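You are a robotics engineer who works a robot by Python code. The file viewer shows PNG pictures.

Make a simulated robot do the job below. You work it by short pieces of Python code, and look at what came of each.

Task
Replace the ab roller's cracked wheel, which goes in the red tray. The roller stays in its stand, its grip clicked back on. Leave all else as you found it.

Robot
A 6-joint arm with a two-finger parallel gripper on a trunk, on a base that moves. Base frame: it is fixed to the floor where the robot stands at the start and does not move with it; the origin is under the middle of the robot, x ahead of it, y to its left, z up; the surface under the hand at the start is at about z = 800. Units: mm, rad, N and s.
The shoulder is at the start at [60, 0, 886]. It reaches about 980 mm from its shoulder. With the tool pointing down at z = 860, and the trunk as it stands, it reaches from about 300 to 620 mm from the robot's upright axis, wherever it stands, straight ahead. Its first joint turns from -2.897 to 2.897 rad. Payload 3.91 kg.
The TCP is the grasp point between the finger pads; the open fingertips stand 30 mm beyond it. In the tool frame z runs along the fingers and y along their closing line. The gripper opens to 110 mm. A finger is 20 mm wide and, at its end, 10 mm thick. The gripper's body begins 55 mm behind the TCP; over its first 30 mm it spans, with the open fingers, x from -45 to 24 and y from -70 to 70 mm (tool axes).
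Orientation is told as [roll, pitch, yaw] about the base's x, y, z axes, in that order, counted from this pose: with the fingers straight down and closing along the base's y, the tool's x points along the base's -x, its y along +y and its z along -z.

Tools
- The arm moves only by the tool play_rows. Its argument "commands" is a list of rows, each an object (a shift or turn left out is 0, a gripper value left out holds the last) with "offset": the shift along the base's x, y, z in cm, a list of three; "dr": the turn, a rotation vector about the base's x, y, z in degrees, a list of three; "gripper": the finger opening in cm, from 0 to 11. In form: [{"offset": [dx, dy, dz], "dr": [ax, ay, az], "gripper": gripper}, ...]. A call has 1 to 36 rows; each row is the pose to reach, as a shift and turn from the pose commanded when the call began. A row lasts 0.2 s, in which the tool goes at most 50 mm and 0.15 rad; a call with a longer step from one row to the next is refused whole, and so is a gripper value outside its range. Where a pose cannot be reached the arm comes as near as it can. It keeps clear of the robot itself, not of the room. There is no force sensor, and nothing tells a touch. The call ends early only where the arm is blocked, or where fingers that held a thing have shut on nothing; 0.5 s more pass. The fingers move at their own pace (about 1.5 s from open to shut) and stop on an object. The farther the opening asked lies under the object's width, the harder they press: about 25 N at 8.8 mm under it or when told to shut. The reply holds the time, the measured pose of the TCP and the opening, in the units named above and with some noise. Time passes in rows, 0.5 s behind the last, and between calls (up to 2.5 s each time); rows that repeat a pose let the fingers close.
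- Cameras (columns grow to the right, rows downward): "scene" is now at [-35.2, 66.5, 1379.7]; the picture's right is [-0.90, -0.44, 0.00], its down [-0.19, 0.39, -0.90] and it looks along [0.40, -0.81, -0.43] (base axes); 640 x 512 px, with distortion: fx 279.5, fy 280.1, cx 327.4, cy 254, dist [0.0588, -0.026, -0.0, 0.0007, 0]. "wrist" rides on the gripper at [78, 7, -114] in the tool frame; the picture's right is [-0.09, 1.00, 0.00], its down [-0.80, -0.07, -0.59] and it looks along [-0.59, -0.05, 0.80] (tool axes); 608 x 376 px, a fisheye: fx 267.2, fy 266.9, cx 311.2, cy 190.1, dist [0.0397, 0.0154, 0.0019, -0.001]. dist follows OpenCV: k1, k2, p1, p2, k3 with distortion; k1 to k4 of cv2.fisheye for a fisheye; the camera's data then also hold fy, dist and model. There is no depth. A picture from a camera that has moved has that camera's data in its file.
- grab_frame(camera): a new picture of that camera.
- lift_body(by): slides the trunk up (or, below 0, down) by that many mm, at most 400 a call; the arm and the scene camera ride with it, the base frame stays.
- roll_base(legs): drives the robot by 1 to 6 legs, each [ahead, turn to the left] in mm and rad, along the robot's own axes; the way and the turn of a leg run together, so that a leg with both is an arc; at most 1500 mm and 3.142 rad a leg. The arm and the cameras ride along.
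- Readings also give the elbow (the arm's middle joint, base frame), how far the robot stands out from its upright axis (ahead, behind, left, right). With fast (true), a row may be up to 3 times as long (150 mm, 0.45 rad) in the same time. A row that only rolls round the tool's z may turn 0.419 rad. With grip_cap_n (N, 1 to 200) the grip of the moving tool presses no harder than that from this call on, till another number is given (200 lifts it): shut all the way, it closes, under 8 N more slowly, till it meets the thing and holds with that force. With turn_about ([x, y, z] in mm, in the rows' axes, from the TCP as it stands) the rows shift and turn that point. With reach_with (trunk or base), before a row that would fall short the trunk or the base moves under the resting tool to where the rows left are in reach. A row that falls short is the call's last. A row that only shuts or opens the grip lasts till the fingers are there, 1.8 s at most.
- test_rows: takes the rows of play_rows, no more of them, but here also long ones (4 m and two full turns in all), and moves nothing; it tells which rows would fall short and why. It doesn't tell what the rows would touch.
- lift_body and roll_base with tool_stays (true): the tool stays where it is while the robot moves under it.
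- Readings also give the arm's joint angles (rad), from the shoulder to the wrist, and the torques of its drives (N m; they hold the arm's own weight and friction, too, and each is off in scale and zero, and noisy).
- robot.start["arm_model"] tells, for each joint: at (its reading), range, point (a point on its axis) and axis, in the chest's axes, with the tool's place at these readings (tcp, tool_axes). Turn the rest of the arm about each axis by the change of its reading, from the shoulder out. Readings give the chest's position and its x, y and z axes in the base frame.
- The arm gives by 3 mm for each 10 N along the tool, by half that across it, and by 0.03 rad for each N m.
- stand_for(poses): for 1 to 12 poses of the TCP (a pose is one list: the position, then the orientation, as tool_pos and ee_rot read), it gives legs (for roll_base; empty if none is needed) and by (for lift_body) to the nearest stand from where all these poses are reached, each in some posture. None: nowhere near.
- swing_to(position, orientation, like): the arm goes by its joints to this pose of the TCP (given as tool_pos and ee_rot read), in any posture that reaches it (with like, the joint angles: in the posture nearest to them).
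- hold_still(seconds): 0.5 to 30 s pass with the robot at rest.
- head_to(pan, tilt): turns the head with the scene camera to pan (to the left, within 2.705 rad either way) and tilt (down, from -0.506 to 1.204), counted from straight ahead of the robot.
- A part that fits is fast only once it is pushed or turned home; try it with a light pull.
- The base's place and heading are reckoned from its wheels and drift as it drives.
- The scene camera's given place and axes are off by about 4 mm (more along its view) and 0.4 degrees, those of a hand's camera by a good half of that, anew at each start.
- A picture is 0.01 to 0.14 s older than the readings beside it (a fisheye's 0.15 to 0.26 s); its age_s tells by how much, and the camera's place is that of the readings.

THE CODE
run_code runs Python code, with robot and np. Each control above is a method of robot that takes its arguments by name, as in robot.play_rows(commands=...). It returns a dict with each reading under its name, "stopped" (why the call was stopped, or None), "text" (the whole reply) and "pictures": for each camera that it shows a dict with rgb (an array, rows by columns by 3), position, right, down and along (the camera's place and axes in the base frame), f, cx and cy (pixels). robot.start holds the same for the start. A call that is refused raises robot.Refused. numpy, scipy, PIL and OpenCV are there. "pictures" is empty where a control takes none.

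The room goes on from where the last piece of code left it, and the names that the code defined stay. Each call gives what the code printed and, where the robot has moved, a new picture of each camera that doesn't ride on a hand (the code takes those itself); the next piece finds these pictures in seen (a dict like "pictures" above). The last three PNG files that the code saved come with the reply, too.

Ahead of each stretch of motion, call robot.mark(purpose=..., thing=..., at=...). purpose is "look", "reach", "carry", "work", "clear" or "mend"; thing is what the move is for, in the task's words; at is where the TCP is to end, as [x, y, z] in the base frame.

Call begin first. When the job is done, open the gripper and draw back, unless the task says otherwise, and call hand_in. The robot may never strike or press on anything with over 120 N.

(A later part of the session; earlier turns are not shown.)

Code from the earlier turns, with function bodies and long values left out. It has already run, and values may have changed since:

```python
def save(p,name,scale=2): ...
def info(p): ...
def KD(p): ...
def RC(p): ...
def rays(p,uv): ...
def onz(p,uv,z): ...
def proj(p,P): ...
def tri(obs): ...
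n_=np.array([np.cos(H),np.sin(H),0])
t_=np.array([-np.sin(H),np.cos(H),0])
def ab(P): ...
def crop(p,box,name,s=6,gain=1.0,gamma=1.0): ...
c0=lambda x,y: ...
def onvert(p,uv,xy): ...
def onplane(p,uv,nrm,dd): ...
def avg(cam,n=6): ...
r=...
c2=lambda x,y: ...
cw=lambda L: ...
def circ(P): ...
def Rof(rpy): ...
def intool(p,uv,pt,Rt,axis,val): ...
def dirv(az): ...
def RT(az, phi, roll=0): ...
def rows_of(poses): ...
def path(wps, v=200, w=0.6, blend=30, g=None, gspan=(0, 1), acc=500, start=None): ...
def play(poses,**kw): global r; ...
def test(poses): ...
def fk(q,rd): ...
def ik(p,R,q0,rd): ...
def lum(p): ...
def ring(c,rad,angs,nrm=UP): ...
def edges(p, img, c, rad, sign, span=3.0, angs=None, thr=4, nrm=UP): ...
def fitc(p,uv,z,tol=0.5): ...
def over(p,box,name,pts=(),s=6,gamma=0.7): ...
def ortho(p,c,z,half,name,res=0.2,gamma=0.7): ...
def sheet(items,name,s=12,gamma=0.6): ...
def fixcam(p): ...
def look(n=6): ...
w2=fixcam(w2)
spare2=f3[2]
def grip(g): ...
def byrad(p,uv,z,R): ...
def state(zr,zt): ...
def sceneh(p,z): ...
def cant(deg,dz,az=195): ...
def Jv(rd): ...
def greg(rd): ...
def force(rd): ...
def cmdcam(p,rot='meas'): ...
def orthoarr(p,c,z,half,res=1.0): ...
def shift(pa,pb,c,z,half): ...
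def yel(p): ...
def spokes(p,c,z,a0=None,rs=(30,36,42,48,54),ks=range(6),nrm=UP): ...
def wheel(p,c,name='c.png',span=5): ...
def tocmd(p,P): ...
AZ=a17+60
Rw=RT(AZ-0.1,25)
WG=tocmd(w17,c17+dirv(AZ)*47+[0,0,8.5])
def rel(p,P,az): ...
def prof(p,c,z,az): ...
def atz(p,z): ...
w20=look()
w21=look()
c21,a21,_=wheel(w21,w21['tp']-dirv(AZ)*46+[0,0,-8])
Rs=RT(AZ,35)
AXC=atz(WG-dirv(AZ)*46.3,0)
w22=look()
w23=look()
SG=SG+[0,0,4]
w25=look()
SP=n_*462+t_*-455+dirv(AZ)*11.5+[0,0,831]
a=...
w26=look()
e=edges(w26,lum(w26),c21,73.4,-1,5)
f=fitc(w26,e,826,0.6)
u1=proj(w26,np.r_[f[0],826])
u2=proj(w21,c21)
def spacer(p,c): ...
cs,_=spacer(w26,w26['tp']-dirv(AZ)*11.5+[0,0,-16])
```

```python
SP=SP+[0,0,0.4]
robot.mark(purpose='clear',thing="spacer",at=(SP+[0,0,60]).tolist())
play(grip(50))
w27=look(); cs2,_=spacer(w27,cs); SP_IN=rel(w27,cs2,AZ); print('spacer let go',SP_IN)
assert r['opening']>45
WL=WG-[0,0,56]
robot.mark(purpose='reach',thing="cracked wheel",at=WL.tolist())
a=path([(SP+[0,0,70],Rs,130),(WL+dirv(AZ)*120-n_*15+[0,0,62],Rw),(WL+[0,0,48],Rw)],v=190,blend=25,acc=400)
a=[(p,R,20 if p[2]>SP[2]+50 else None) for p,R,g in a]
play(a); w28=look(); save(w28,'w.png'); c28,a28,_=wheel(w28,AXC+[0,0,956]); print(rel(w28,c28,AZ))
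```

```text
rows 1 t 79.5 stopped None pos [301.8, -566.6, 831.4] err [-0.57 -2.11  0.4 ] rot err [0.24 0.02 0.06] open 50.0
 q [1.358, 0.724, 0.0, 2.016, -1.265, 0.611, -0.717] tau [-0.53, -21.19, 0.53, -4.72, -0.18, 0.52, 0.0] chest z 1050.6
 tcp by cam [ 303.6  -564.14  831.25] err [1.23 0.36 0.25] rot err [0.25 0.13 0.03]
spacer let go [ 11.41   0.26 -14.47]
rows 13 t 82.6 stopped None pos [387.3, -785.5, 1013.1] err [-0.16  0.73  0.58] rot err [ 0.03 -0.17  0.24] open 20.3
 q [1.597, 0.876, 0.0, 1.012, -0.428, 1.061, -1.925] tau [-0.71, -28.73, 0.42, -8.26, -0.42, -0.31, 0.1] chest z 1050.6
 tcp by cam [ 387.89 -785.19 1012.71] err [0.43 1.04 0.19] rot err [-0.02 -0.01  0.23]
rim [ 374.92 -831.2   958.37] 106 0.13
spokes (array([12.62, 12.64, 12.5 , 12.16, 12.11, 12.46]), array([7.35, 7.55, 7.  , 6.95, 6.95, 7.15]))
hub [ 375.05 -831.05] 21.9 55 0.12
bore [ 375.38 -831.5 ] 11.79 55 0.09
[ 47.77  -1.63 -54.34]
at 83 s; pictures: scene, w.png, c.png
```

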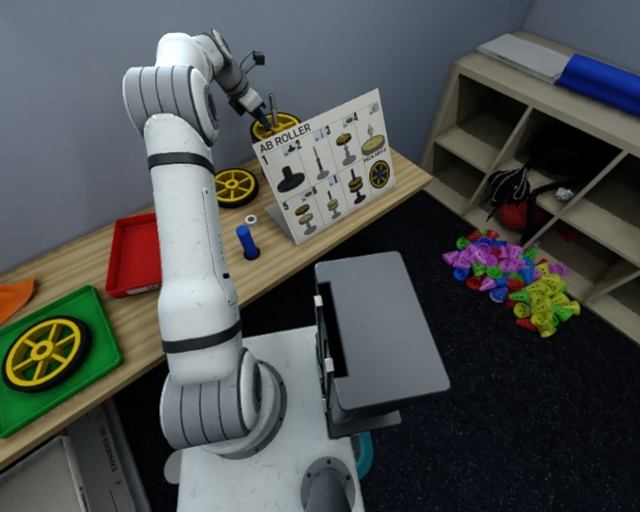

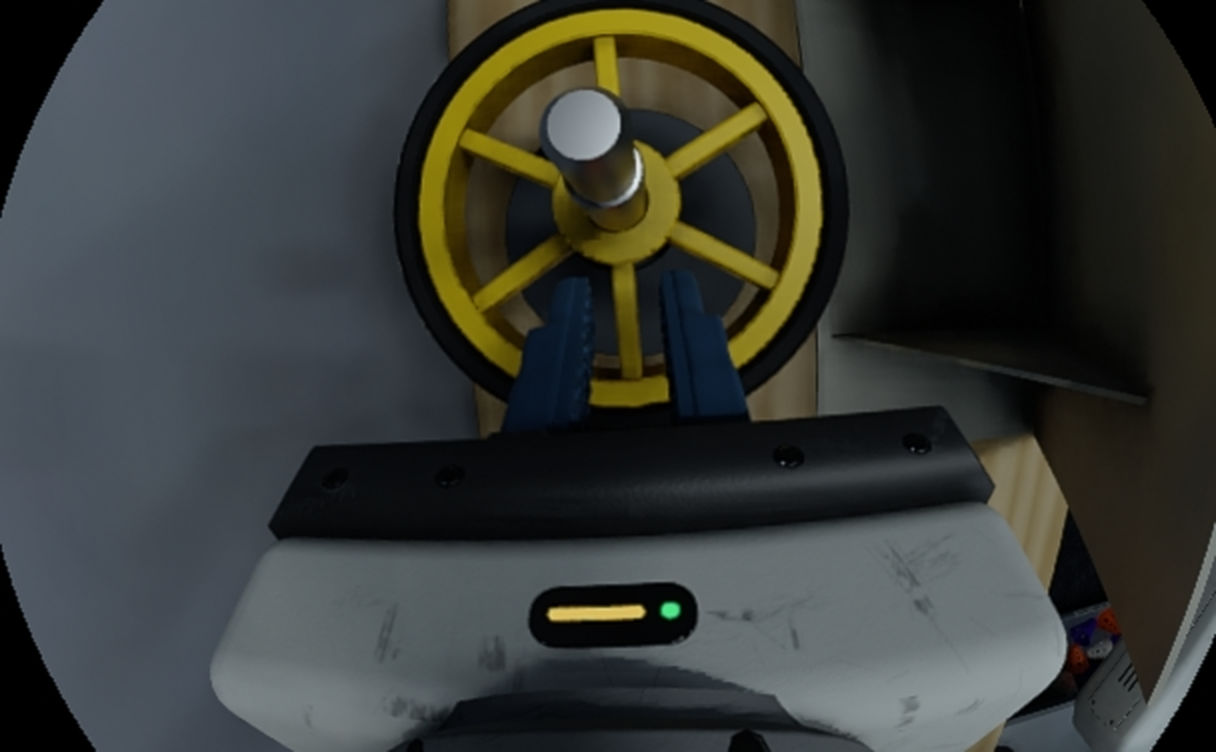

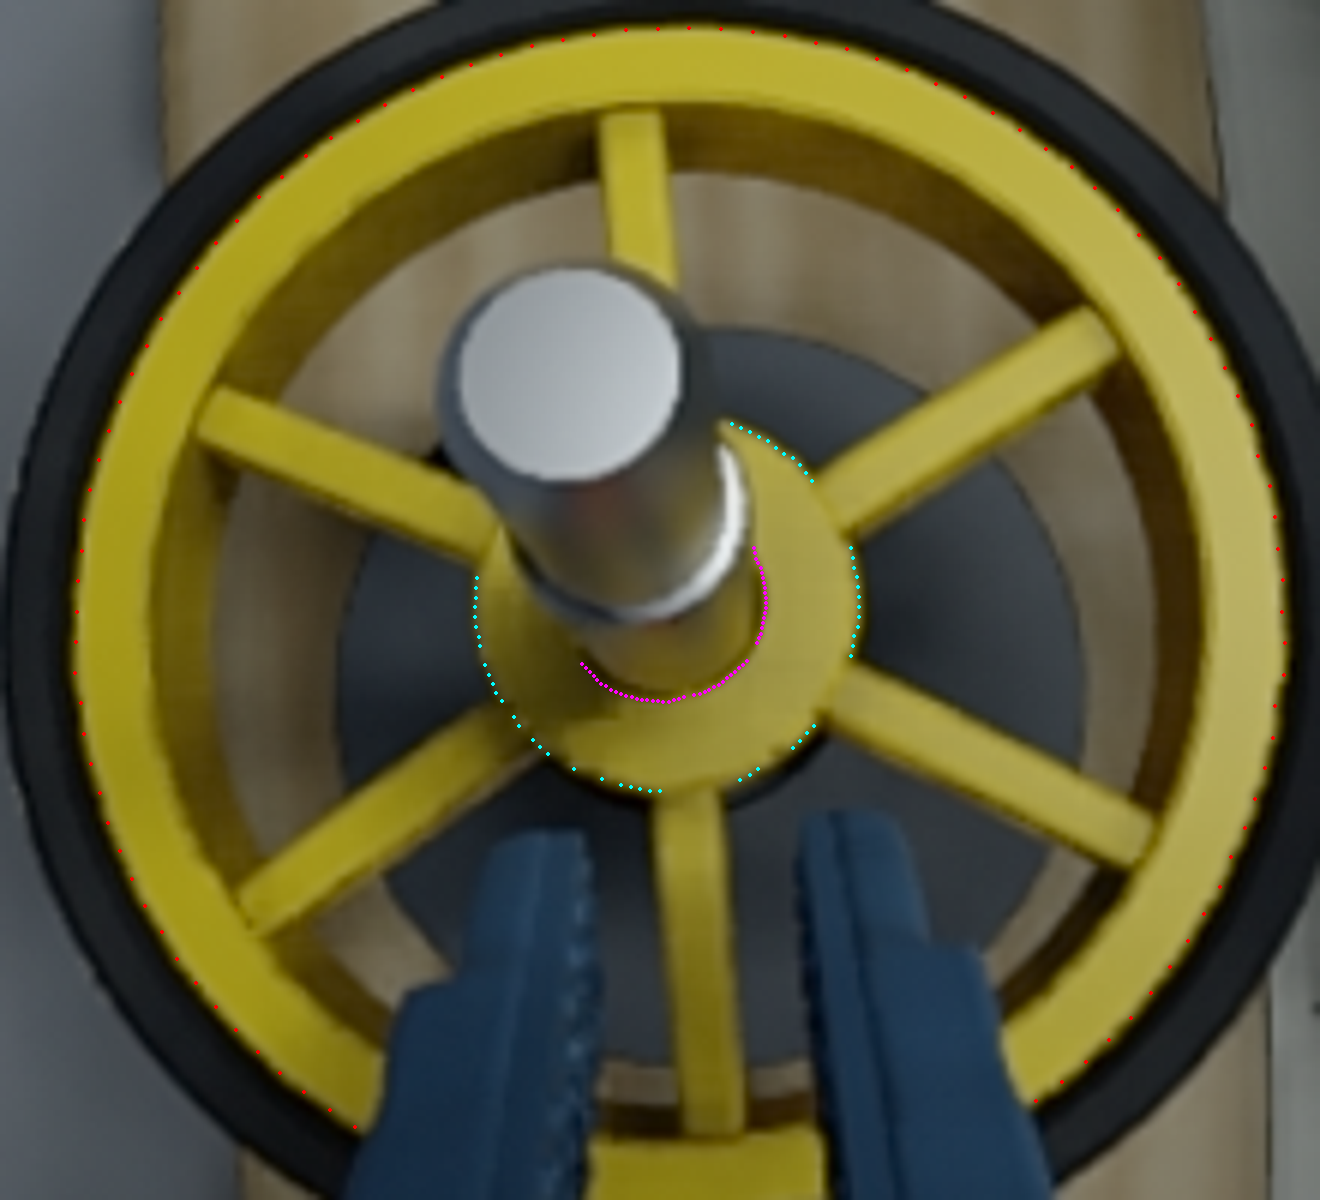

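```python
WL=tocmd(w28,c28+dirv(AZ)*46.7+[0,0,8.5])+dirv(AZ+90)*0.4
robot.mark(purpose='reach',thing="cracked wheel",at=WL.tolist())
play(path([(WL+[0,0,30],Rw),(WL,Rw)],v=70,acc=200,blend=8)); F0=force(r)
w29=look(); c29,a29,_=wheel(w29,c28); d=rel(w29,c29,AZ); print('from tcp',d,F0)
if abs(d[1])<1.2 and F0[2]>-2.5:
    robot.mark(purpose='carry',thing="cracked wheel (lift it off the axle)",at=atz(WL,1135).tolist())
    play(grip(0))
    if 3<r['opening']<9.5:
        play(path([(WL+[0,0,25],Rw)],v=45,acc=120)); print('F',force(r)-F0)
        w30=look(); c30,a30,_=wheel(w30,c29+[0,0,25]); print('in hand',rel(w30,c30,AZ))
        def axletop(p,guess=(374,-831.5,1058)):
            e=edges(p,p['flt'][...,2],guess,6.15,-1,8); f=fitc(p,e,guess[2],0.2); c=byrad(p,f[2],guess[2],6.15); print('axle top at z',guess[2],f[0],'r',f[1],len(f[2]),'by radius',c); return np.r_[f[0],guess[2]]
        for p in (w22,w23,w28,w30): axletop(p)
```

```text
rows 6 t 84.2 stopped None pos [386.0, -786.9, 966.1] err [-2.31  0.73 -0.58] rot err [-0.17 -0.22  0.23] open 20.3
 q [1.597, 0.92, 0.0, 1.054, -0.452, 0.983, -1.883] tau [-0.43, -28.38, 0.37, -8.19, -0.36, -0.25, 0.03] chest z 1050.6
 tcp by cam [ 388.52 -787.17  967.83] err [0.21 0.46 1.15] rot err [-0.04 -0.14  0.17]
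rim [ 374.6  -830.39  956.74] 76 0.11
spokes (array([12.53, 12.36, 12.44, 12.08, 12.35, 12.58]), array([7.15, 6.35, 7.25, 7.  , 7.55, 7.1 ]))
hub [ 374.72 -830.27] 21.9 53 0.09
bore [ 374.89 -830.56] 11.62 64 0.08
from tcp [ 45.41   0.12 -11.09] [ 0.42 -0.37 -0.98]
rows 1 t 85.0 stopped None pos [387.8, -787.8, 966.7] err [-0.51 -0.17  0.02] rot err [-0.15 -0.17  0.21] open 7.8
 q [1.595, 0.922, 0.0, 1.051, -0.452, 0.986, -1.881] tau [-0.22, -28.21, 0.42, -8.92, -0.39, -0.21, -0.01] chest z 1050.6
rows 5 t 86.3 stopped None pos [387.8, -789.1, 990.8] err [-0.51 -1.47 -0.88] rot err [ 0.19 -0.22  0.18] open 7.8
 q [1.599, 0.901, 0.0, 1.021, -0.433, 1.03, -1.911] tau [-0.24, -30.54, 0.38, -8.9, -0.66, -0.39, 0.02] chest z 1050.6
F [-0.45  0.13  2.88]
 tcp by cam [ 388.73 -787.6   991.25] err [ 0.42  0.03 -0.43] rot err [ 0.23 -0.23  0.18]
rim [ 374.92 -831.33  981.47] 79 0.13
spokes (array([12.12, 11.9 , 12.58, 12.  , 10.53, 12.14]), array([7.2 , 6.05, 7.15, 7.  , 7.6 , 7.1 ]))
hub [ 374.86 -831.49] 21.88 62 0.1
bore [ 374.94 -831.67] 11.57 62 0.08
in hand [45.86 -0.14 -9.79]
axle top at z 1058 [ 375.14 -832.34] r 6.16 120 by radius [ 375.15 -832.29 1058.2 ]
axle top at z 1058 [ 373.89 -831.26] r 5.95 120 by radius [ 373.96 -831.72 1055.49]
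axle top at z 1058 [ 375.37 -831.61] r 6.19 120 by radius [ 375.37 -831.43 1058.58]
axle top at z 1058 [ 374.65 -832.52] r 6.27 120 by radius [ 374.67 -832.04 1059.3 ]
at 86 s; pictures: scene, c.png
```

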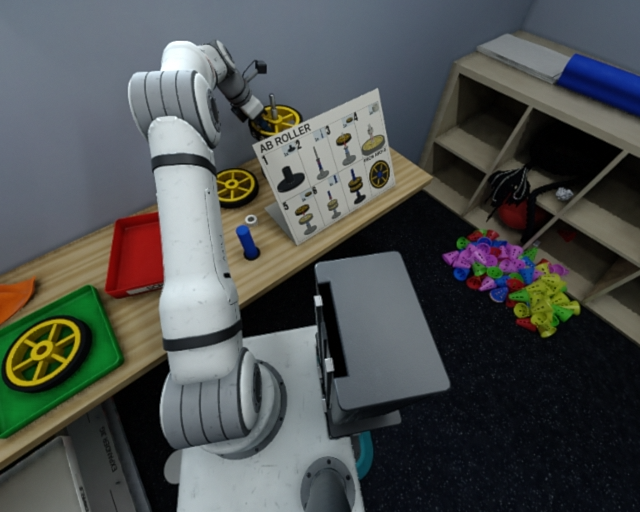

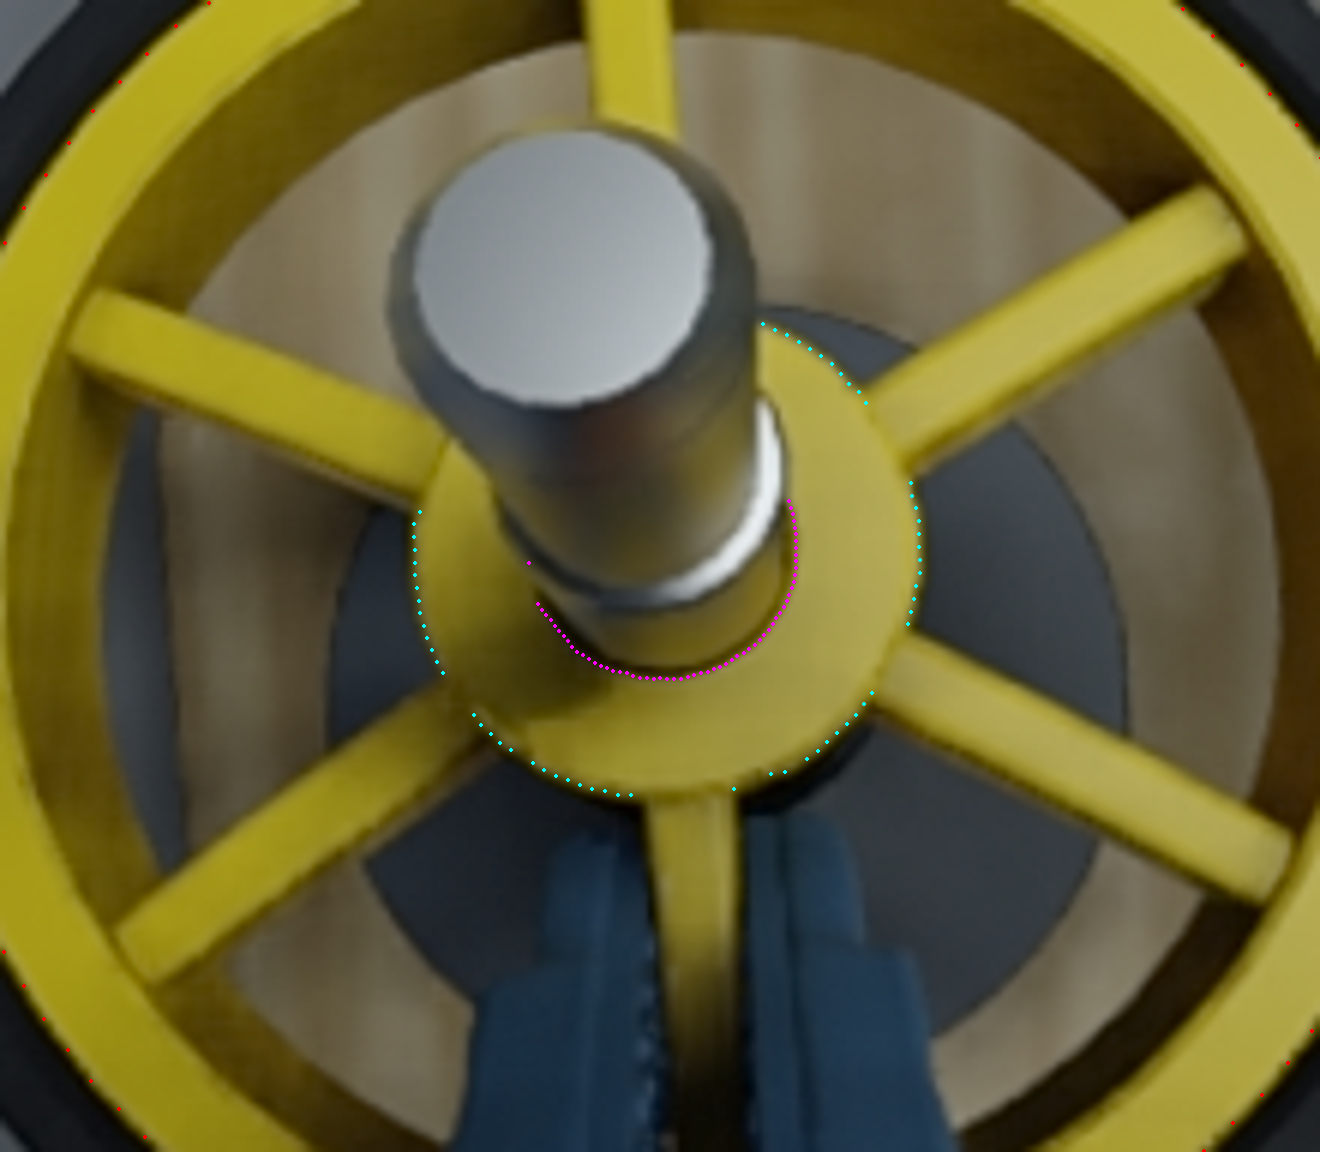

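```python
RP=np.array([434,-352,837.])+dirv(AZ)*46
robot.mark(purpose='carry',thing="cracked wheel (to the red tray)",at=RP.tolist())
a=path([(atz(WL,1138),Rw,80),(atz(WL,1130)+(atz(RP,0)-atz(WL,0))*0.45,Rw),(atz(RP,960),Rw),(RP+[0,0,22],Rw),(RP,Rw,30)],v=210,blend=22,acc=400)
test(a); play(a); print('F',force(r))
w31=look(); save(w31,'w.png'); c31,a31,_=wheel(w31,w31['tp']-dirv(AZ)*46+[0,0,-10],'x.jpg'); print('in hand',rel(w31,c31,AZ))
```

```text
30 every row is in reach
rows 30 t 92.5 stopped None pos [447.2, -309.1, 838.7] err [-0.79 -0.92  1.7 ] rot err [-0.07 -0.09  0.16] open 7.8
 q [0.833, 0.749, 0.0, 1.834, -0.632, 0.771, -0.829] tau [-1.17, -21.06, 0.61, -5.35, -0.14, 0.05, 0.1] chest z 1050.7
F [ 1.28  0.71 -4.33]
 tcp by cam [ 449.01 -308.    839.39] err [1.02 0.18 2.39] rot err [-0.05  0.04  0.15]
rim [ 435.01 -352.06  829.86] 79 0.11
spokes (array([12.38, 12.  , 12.2 , 12.07, 12.11, 12.33]), array([7.35, 5.9 , 7.3 , 7.35, 7.8 , 7.3 ]))
hub [ 435.06 -351.92] 21.8 80 0.09
bore [ 435. -352.] 10.44 100 0.08
in hand [46.24 -0.07 -9.53]
at 93 s; pictures: scene, w.png
```

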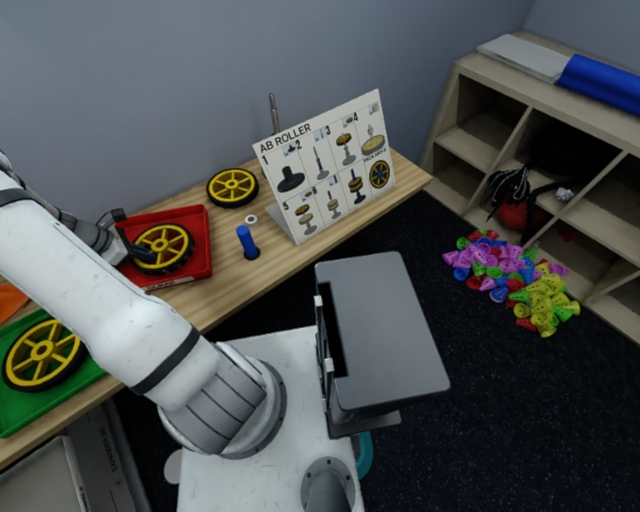

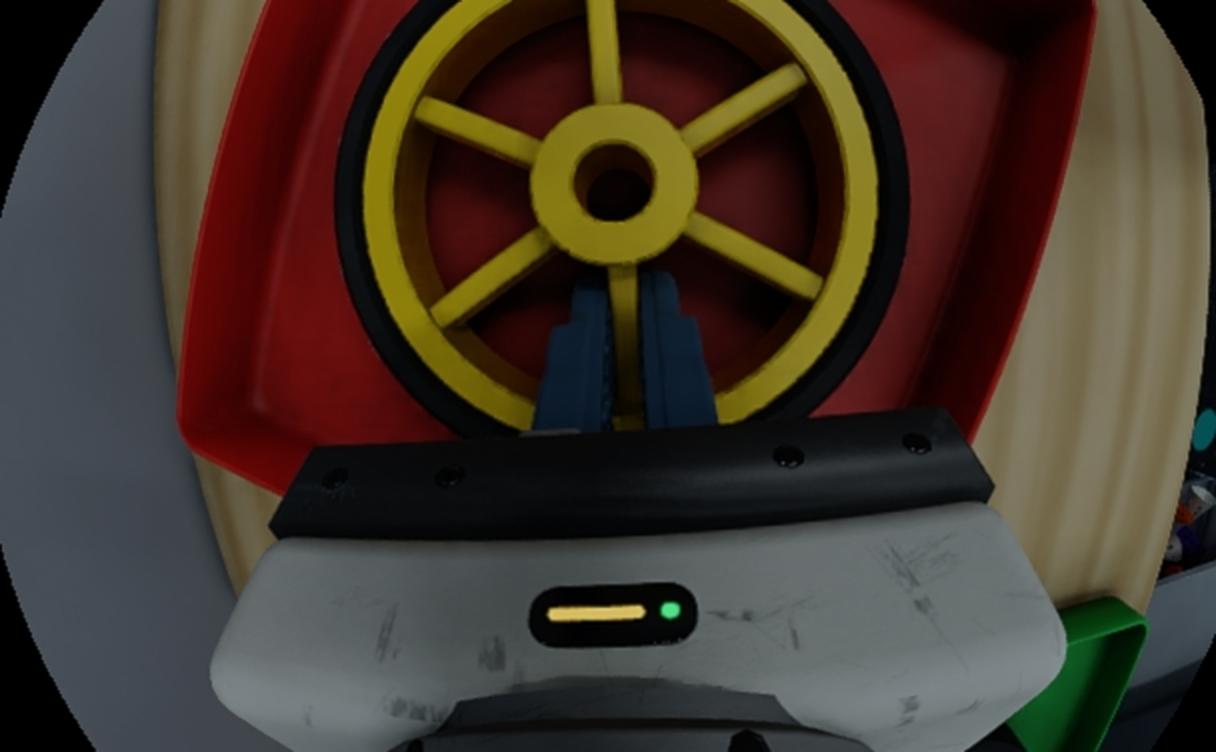

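```python
RP=RP+[0,0,1.7]
robot.mark(purpose='clear',thing="cracked wheel",at=(RP+[0,0,70]).tolist())
play([(RP,Rw,None),(RP,Rw,20)])
assert r['opening']>17
cs_=byrad(w2,spare2,835,73.4); cs_=onz(w2,proj(w2,cs_),829)[0]; print(cs_,spokes(w2,cs_,827))
NG=cs_+dirv(AZ)*46.5+[0,0,8.5]
robot.mark(purpose='reach',thing="spare wheel in the green tray",at=NG.tolist())
a=path([(RP+[0,0,85],Rw,110),(NG+[0,0,95],Rw),(NG+[0,0,52],Rw),(NG+[0,0,48],Rw,12)],v=210,blend=25,acc=400)
play(a); w32=look(); save(w32,'w.png'); c32,a32,_=wheel(w32,cs_,span=7); print(rel(w32,c32,AZ))
```

```text
rows 2 t 93.4 stopped None pos [448.0, -307.9, 839.6] err [0.01 0.28 0.9 ] rot err [-0.08 -0.14  0.3 ] open 19.8
 q [0.833, 0.747, 0.0, 1.834, -0.632, 0.773, -0.829] tau [-0.4, -23.09, 0.27, -5.14, -0.24, 0.34, 0.05] chest z 1050.6
[418.32 -20.5  829.  ] (array([10.75, 12.25, 12.63, 12.22, 10.78, 10.2 ]), array([7.4 , 7.95, 7.85, 7.4 , 7.65, 7.8 ]))
rows 17 t 97.2 stopped None pos [431.2, 22.2, 885.5] err [-1.26 -1.6  -0.  ] rot err [-0.05 -0.04  0.25] open 19.8
 q [0.237, 0.77, 0.0, 1.607, -0.325, 1.119, -0.546] tau [0.16, -24.78, 0.36, -6.24, -0.17, 0.35, 0.02] chest z 1050.6
 tcp by cam [432.91  23.74 886.25] err [ 0.45 -0.06  0.75] rot err [-0.17  0.04  0.16]
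rim [415.81 -20.06 828.66] 106 0.15
spokes (array([11.53, 11.5 , 11.53, 11.47, 11.45, 11.67]), array([7.3 , 7.3 , 7.25, 7.4 , 7.65, 7.45]))
hub [415.83 -19.99] 21.75 72 0.1
bore [415.96 -20.05] 10.57 91 0.13
[ 46.92   2.97 -57.59]
at 97 s; pictures: scene, w.png, c.png
```

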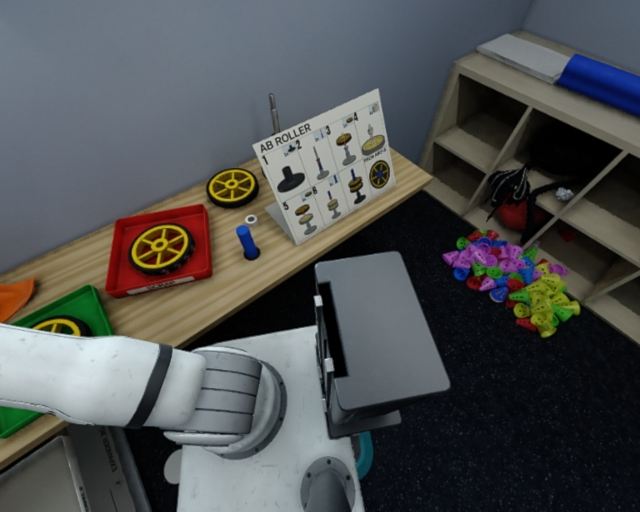

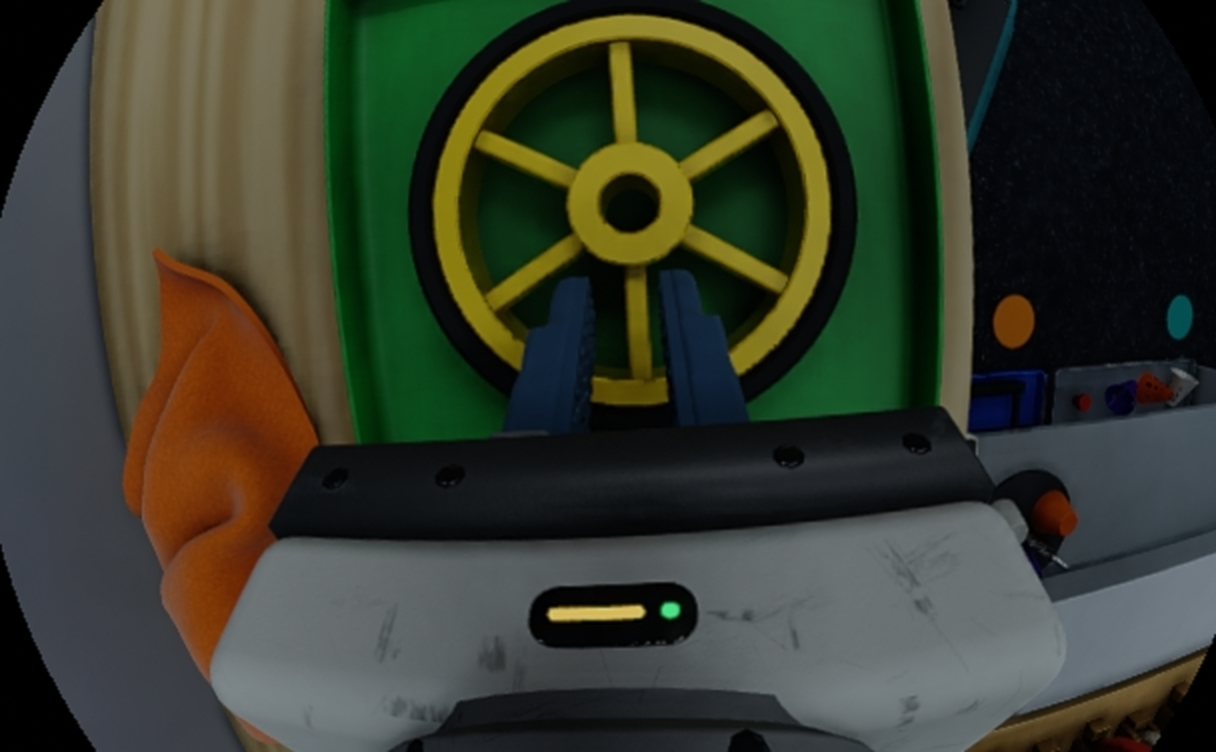

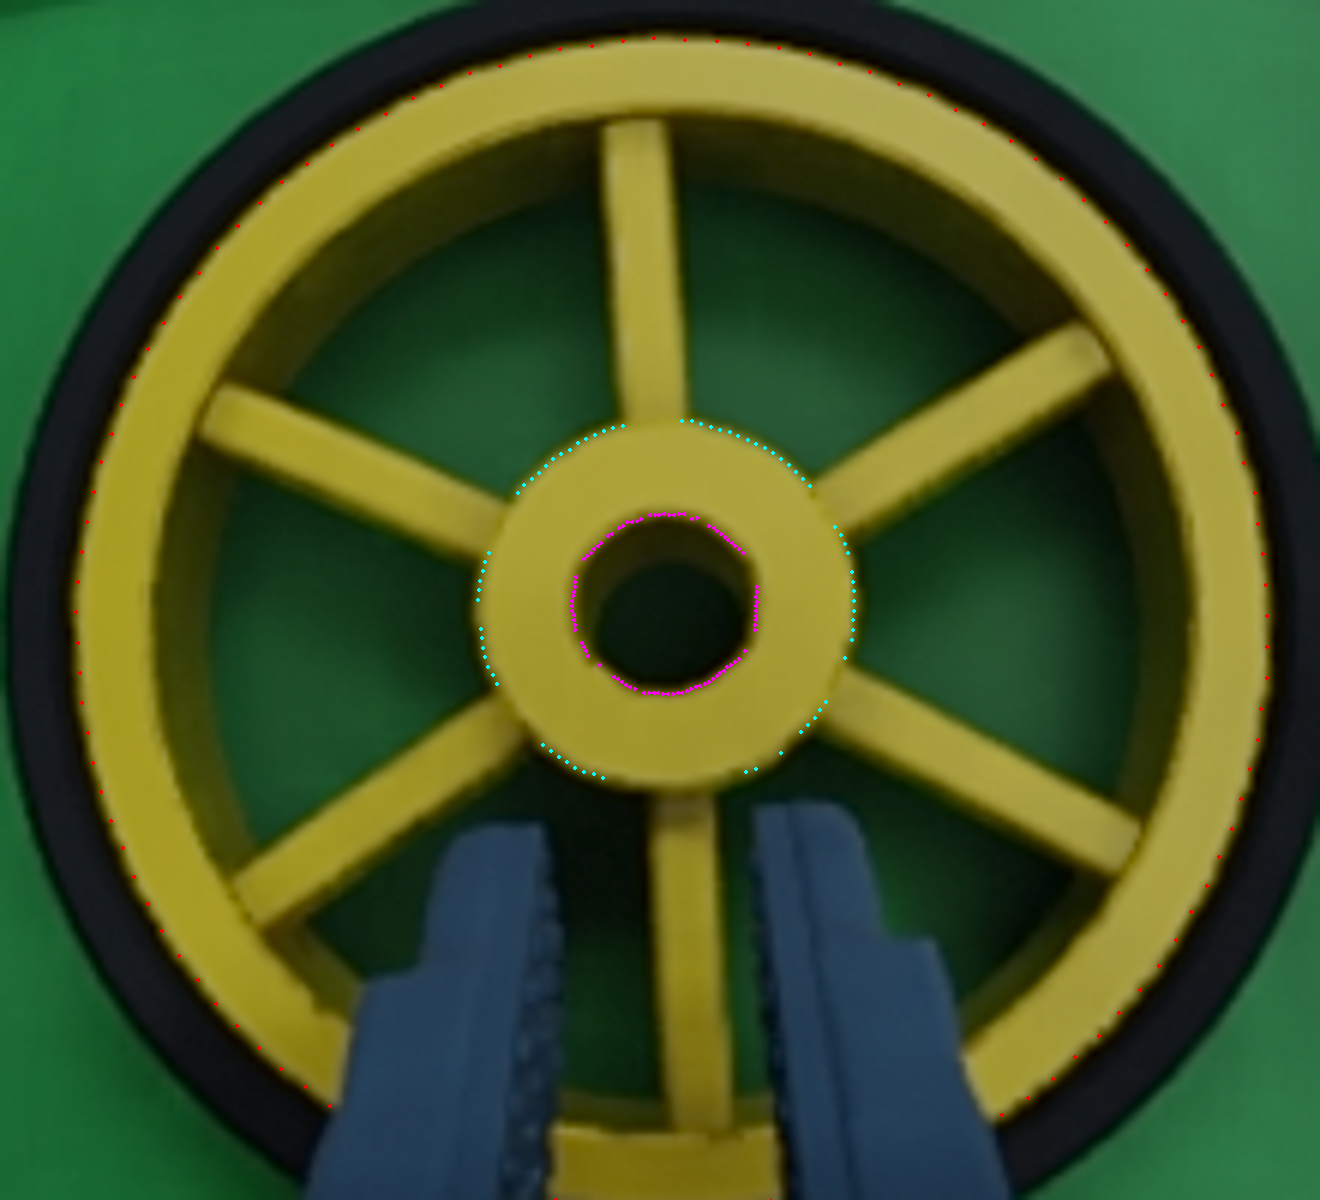

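```python
AZn=a32+60; Rn=RT(AZn-0.15,25)
NG=tocmd(w32,c32+dirv(AZn)*46.5+[0,0,8.8])
robot.mark(purpose='reach',thing="spare wheel in the green tray",at=NG.tolist())
play(path([(NG+[0,0,30],Rn),(NG,Rn)],v=70,acc=200,blend=8)); F0=force(r)
w33=look(); c33,a33,_=wheel(w33,c32); d=rel(w33,c33,AZn); print('from tcp',d,F0)
assert abs(d[1])<1.5 and F0[2]>-4
play(grip(0))
assert 3<r['opening']<9.5
AXC=np.array([374.2,-831.6,0])
HV=AXC+dirv(AZ)*46.3+[0,0,1104]
robot.mark(purpose='carry',thing="spare wheel (onto the axle)",at=atz(HV,966).tolist())
a=path([(NG+[0,0,90],Rn,130),(atz(HV,1130)+(atz(NG,0)-atz(HV,0))*0.38,Rw),(HV+[0,0,34],Rw,170),(HV+[0,0,3],Rw,70),(HV,Rw,9)],v=220,blend=22,acc=400)
test(a); play(a); F1=force(r); print('F',F1)
w34=look(); c34,a34,_=wheel(w34,w34['tp']-dirv(AZ)*46+[0,0,-9]); print('in hand',rel(w34,c34,AZ))
t34=axletop(w34)
```

```text
rows 6 t 98.8 stopped None pos [429.9, 25.0, 836.9] err [-0.2   0.89  0.19] rot err [-0.13  0.1  -0.11] open 19.8
 q [0.237, 0.852, 0.0, 1.607, -0.332, 1.045, -0.501] tau [-0.47, -25.13, 0.14, -5.72, -0.16, 0.43, 0.03] chest z 1050.6
 tcp by cam [429.78  24.5  836.82] err [-0.32  0.39  0.11] rot err [-0.24  0.08 -0.11]
rim [414.95 -18.93 828.23] 76 0.14
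spokes (array([11.59, 11.46, 11.5 , 11.4 , 11.44, 11.63]), array([7.25, 6.9 , 7.15, 7.35, 7.7 , 7.25]))
hub [415.05 -18.85] 21.8 67 0.08
bore [415.01 -18.89] 10.43 106 0.07
from tcp [45.89  0.29 -8.59] [-0.3   0.15 -0.43]
rows 1 t 99.5 stopped None pos [429.0, 24.9, 838.0] err [-1.1   0.79  1.29] rot err [-0.13  0.1  -0.11] open 7.9
 q [0.236, 0.852, 0.0, 1.606, -0.332, 1.047, -0.503] tau [-0.65, -24.98, 0.26, -5.81, -0.21, 0.45, 0.05] chest z 1050.6
31 every row is in reach
rows 31 t 106.1 stopped None pos [388.1, -788.4, 1102.9] err [-0.18 -0.91 -1.1 ] rot err [0.16 0.06 0.29] open 7.8
 q [1.597, 0.852, 0.0, 0.81, -0.391, 1.272, -2.025] tau [0.03, -28.94, 0.41, -9.8, -0.57, -0.46, 0.0] chest z 1050.6
F [ 0.51 -1.4   0.94]
 tcp by cam [ 389.29 -787.7  1104.79] err [ 1.01 -0.21  0.79] rot err [-0.02  0.08  0.19]
rim [ 375.19 -832.   1096.34] 78 0.11
spokes (array([12.38, 11.86, 12.5 , 12.33, 12.31, 12.47]), array([7.25, 6.15, 7.1 , 7.15, 6.85, 7.2 ]))
hub [ 374.96 -831.98] 21.47 80 0.11
bore [ 375.31 -832.12] 10.43 87 0.07
in hand [46.49 -0.04 -8.45]
axle top at z 1058 [ 374.79 -831.09] r 6.14 90 by radius [ 374.79 -831.13 1057.7 ]
at 106 s; pictures: scene, c.png
```

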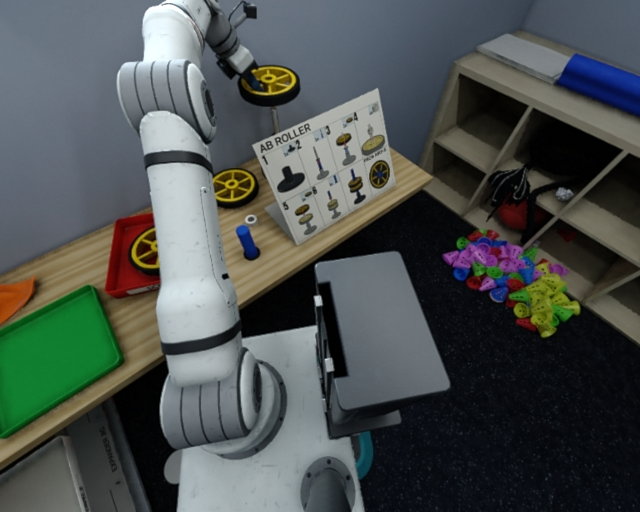

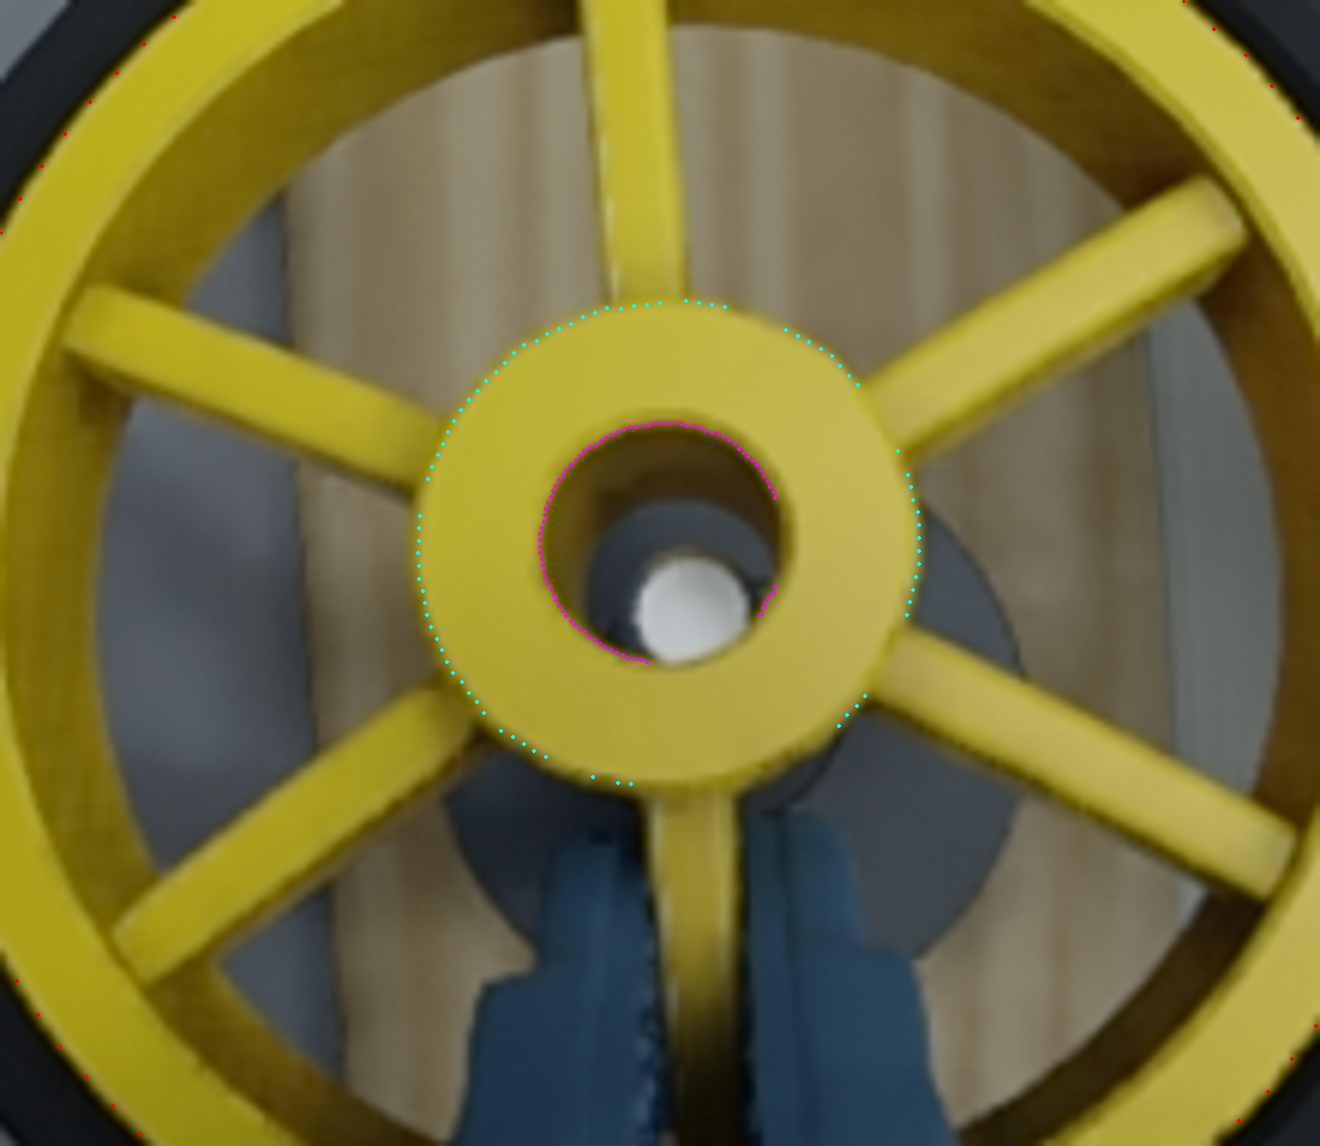

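```python
HV=HV+[-0.3,0.8,0]
play(path([(atz(HV,1098),Rw),(atz(HV,1064),Rw),(atz(HV,1046),Rw,25)],v=60,acc=200,blend=3)); F=force(r); print('F',F)
w35=look(); c35,a35,_=wheel(w35,w35['tp']-dirv(AZ)*46+[0,0,-9],'c2.png'); d=rel(w35,c35,AZ); print('in hand',d); axletop(w35)
if F[2]>-1.5 and abs(d[2]+8.5)<1.5 and r['tool_pos'][2]<1048.5:
    play(path([(atz(HV,975),Rw),(atz(HV,963.5),Rw,20)],v=60,acc=200,blend=3)); F=force(r); print('F',F)
    w36=look(); c36,a36,_=wheel(w36,w36['tp']-dirv(AZ)*46+[0,0,-9]); print('in hand',rel(w36,c36,AZ))
```

```text
rows 9 t 108.3 stopped None pos [388.0, -788.1, 1046.6] err [ 0.02 -1.41  0.6 ] rot err [0.16 0.06 0.18] open 7.8
 q [1.595, 0.864, 0.0, 0.942, -0.414, 1.14, -1.963] tau [-0.28, -29.6, 0.4, -9.52, -0.53, -0.43, 0.0] chest z 1050.6
F [ 0.53 -0.75  1.36]
 tcp by cam [ 389.11 -786.77 1047.32] err [ 1.12 -0.08  1.32] rot err [0.07 0.1  0.34]
rim [ 375.1  -831.08 1038.77] 78 0.11
spokes (array([12.5 , 11.99, 12.64, 12.36, 12.36, 12.61]), array([7.3 , 6.15, 7.15, 7.  , 6.85, 7.15]))
hub [ 375.07 -830.85] 21.65 73 0.13
bore [ 375.26 -831.44] 11.44 113 0.09
in hand [46.47 -0.13 -8.55]
axle top at z 1058 [ 374.91 -830.81] r 6.07 120 by radius [ 374.88 -831.14 1056.36]
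rows 11 t 110.6 stopped None pos [387.2, -788.8, 965.4] err [-0.78 -2.11  1.9 ] rot err [-0.08  0.08  0.14] open 7.8
 q [1.597, 0.923, 0.0, 1.052, -0.456, 0.984, -1.88] tau [-0.45, -28.06, 0.51, -8.57, -0.44, -0.28, 0.04] chest z 1050.7
F [ 0.83 -1.06 -1.34]
 tcp by cam [ 388.97 -786.45  965.94] err [0.99 0.24 2.44] rot err [-0.12  0.18  0.18]
rim [ 374.8  -830.87  957.56] 79 0.1
spokes (array([12.5 , 12.1 , 12.36, 12.11, 12.55, 12.6 ]), array([7.2 , 6.3 , 7.1 , 7.2 , 7.55, 7.15]))
hub [ 374.93 -830.81] 21.84 55 0.1
bore [ 375.08 -831.07] 11.61 63 0.06
in hand [46.63 -0.01 -8.37]
at 111 s; pictures: scene, c2.png, c.png
```

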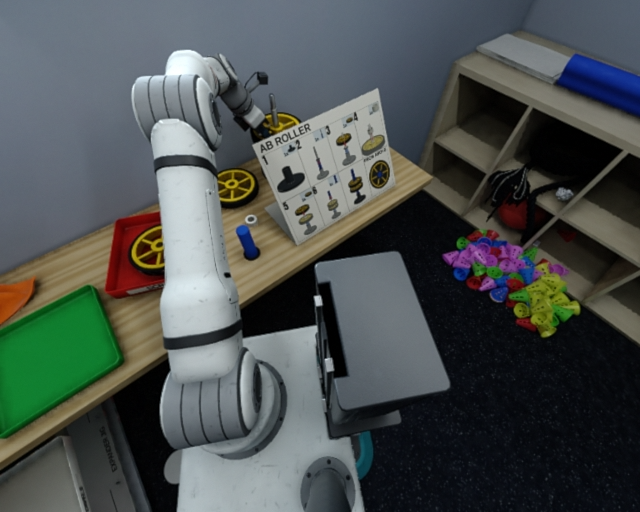

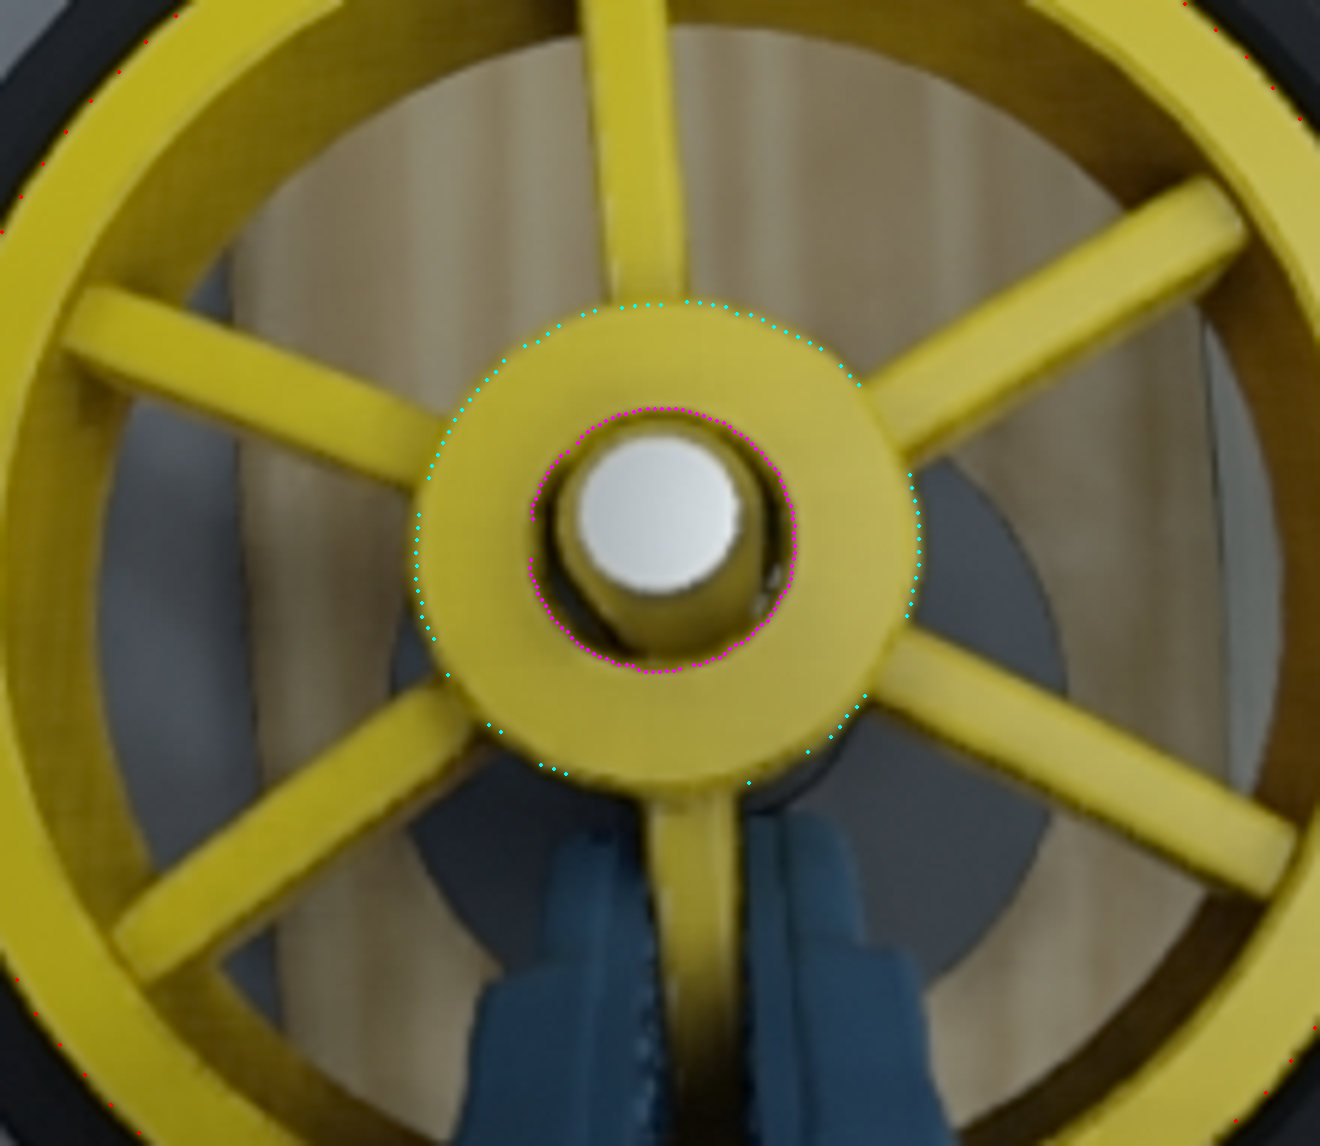

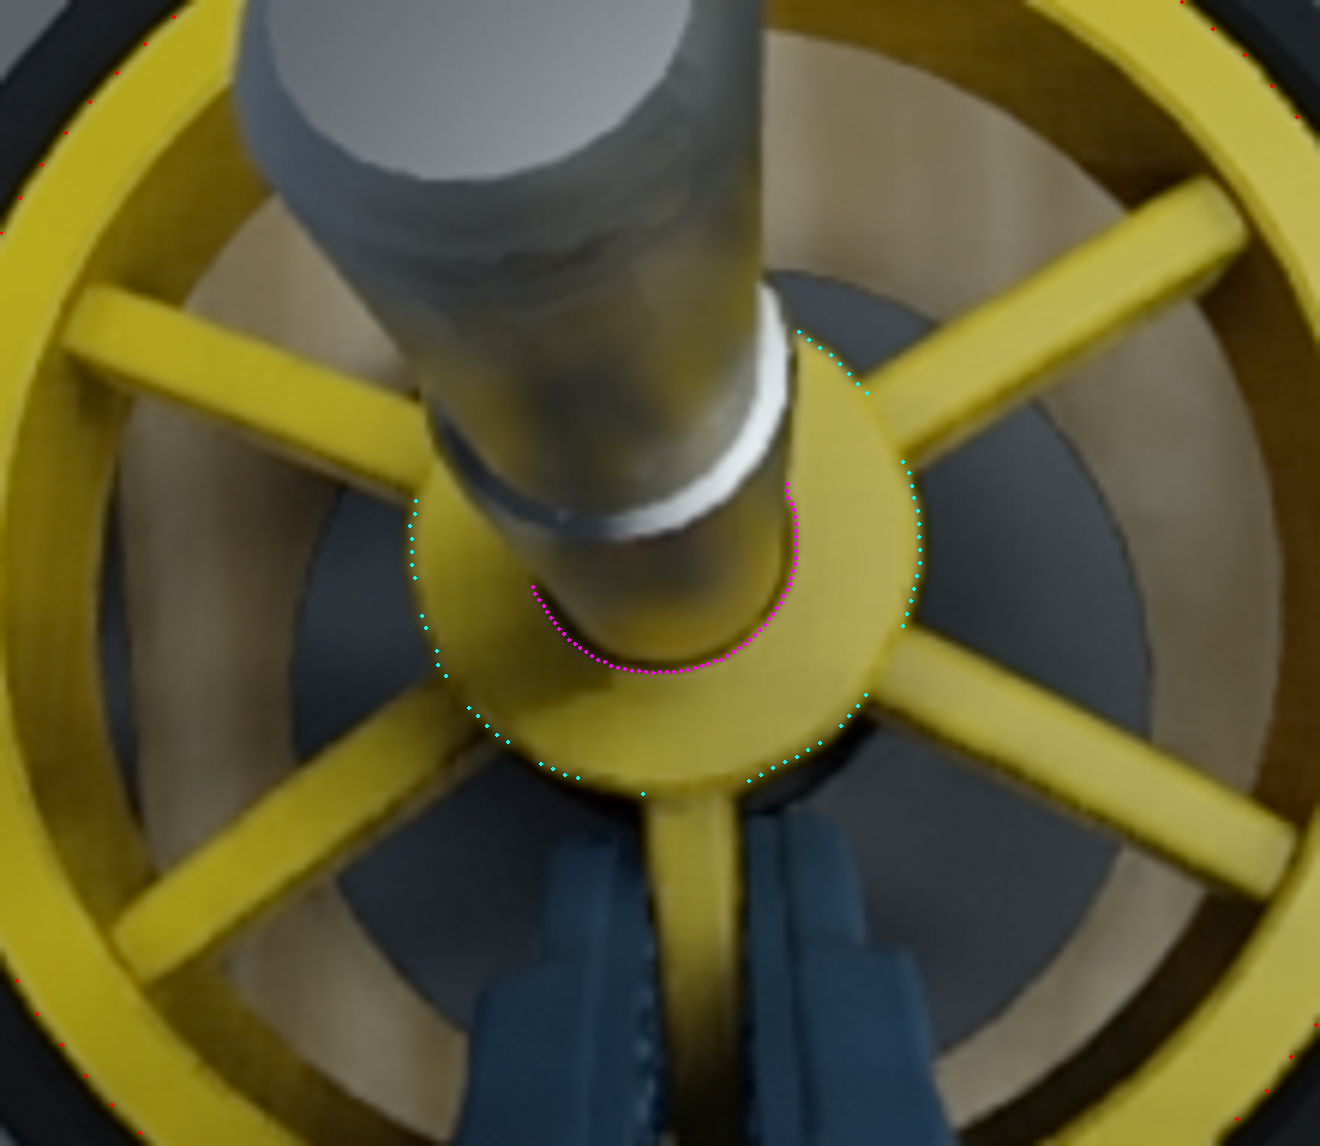

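```python
robot.mark(purpose='clear',thing="spare wheel",at=atz(HV,1015).tolist())
play([(atz(HV,965),Rw,None),(atz(HV,965),Rw,20)])
assert r['opening']>17
w37=look(); c37,a37,_=wheel(w37,c36,'x.jpg')
robot.mark(purpose='reach',thing="spacer",at=SP.tolist())
a=path([(atz(HV,1028),Rw,110),(atz(HV,1030)+dirv(AZ)*125-n_*15,Rw),(SP+[0,0,75],Rs),(SP+[0,0,4],Rs,80),(SP,Rs,15)],v=190,blend=22,acc=400)
a=[(p,R,50 if i>=5 else None) for i,(p,R,g) in enumerate(a)]
play(a); F0=force(r); w38=look(); cs3,_=spacer(w38,cs2); d=rel(w38,cs3,AZ); print(d,SP_IN,F0); save(w38,'w.png')
```

```text
rows 2 t 111.3 stopped None pos [387.4, -788.8, 965.2] err [-0.58 -2.11  0.2 ] rot err [-0.04  0.18  0.1 ] open 19.6
 q [1.595, 0.923, 0.0, 1.052, -0.457, 0.984, -1.878] tau [-0.27, -28.71, 0.34, -8.19, -0.26, -0.18, -0.02] chest z 1050.6
 tcp by cam [ 389.22 -786.46  965.71] err [1.24 0.23 0.71] rot err [-0.16  0.24  0.16]
rim [ 374.85 -830.68  957.5 ] 76 0.13
spokes (array([12.53, 12.14, 12.29, 12.02, 13.  , 12.64]), array([7.2 , 6.25, 7.15, 7.05, 8.7 , 7.15]))
hub [ 375.01 -830.61] 21.86 60 0.1
bore [ 375.12 -830.9 ] 11.66 64 0.07
rows 19 t 115.4 stopped None pos [302.7, -565.2, 832.0] err [ 0.33 -0.71  0.6 ] rot err [0.24 0.22 0.27] open 49.6
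 q [1.358, 0.723, 0.0, 2.016, -1.267, 0.611, -0.721] tau [-0.19, -21.69, 0.24, -4.24, -0.28, 0.48, 0.04] chest z 1050.6
 tcp by cam [ 302.   -566.1   831.34] err [-0.37 -1.6  -0.06] rot err [0.22 0.22 0.29]
[ 11.29  -0.21 -16.25] [ 11.41   0.26 -14.47] [-0.07 -0.92 -1.02]
at 115 s; pictures: scene, w.png
```

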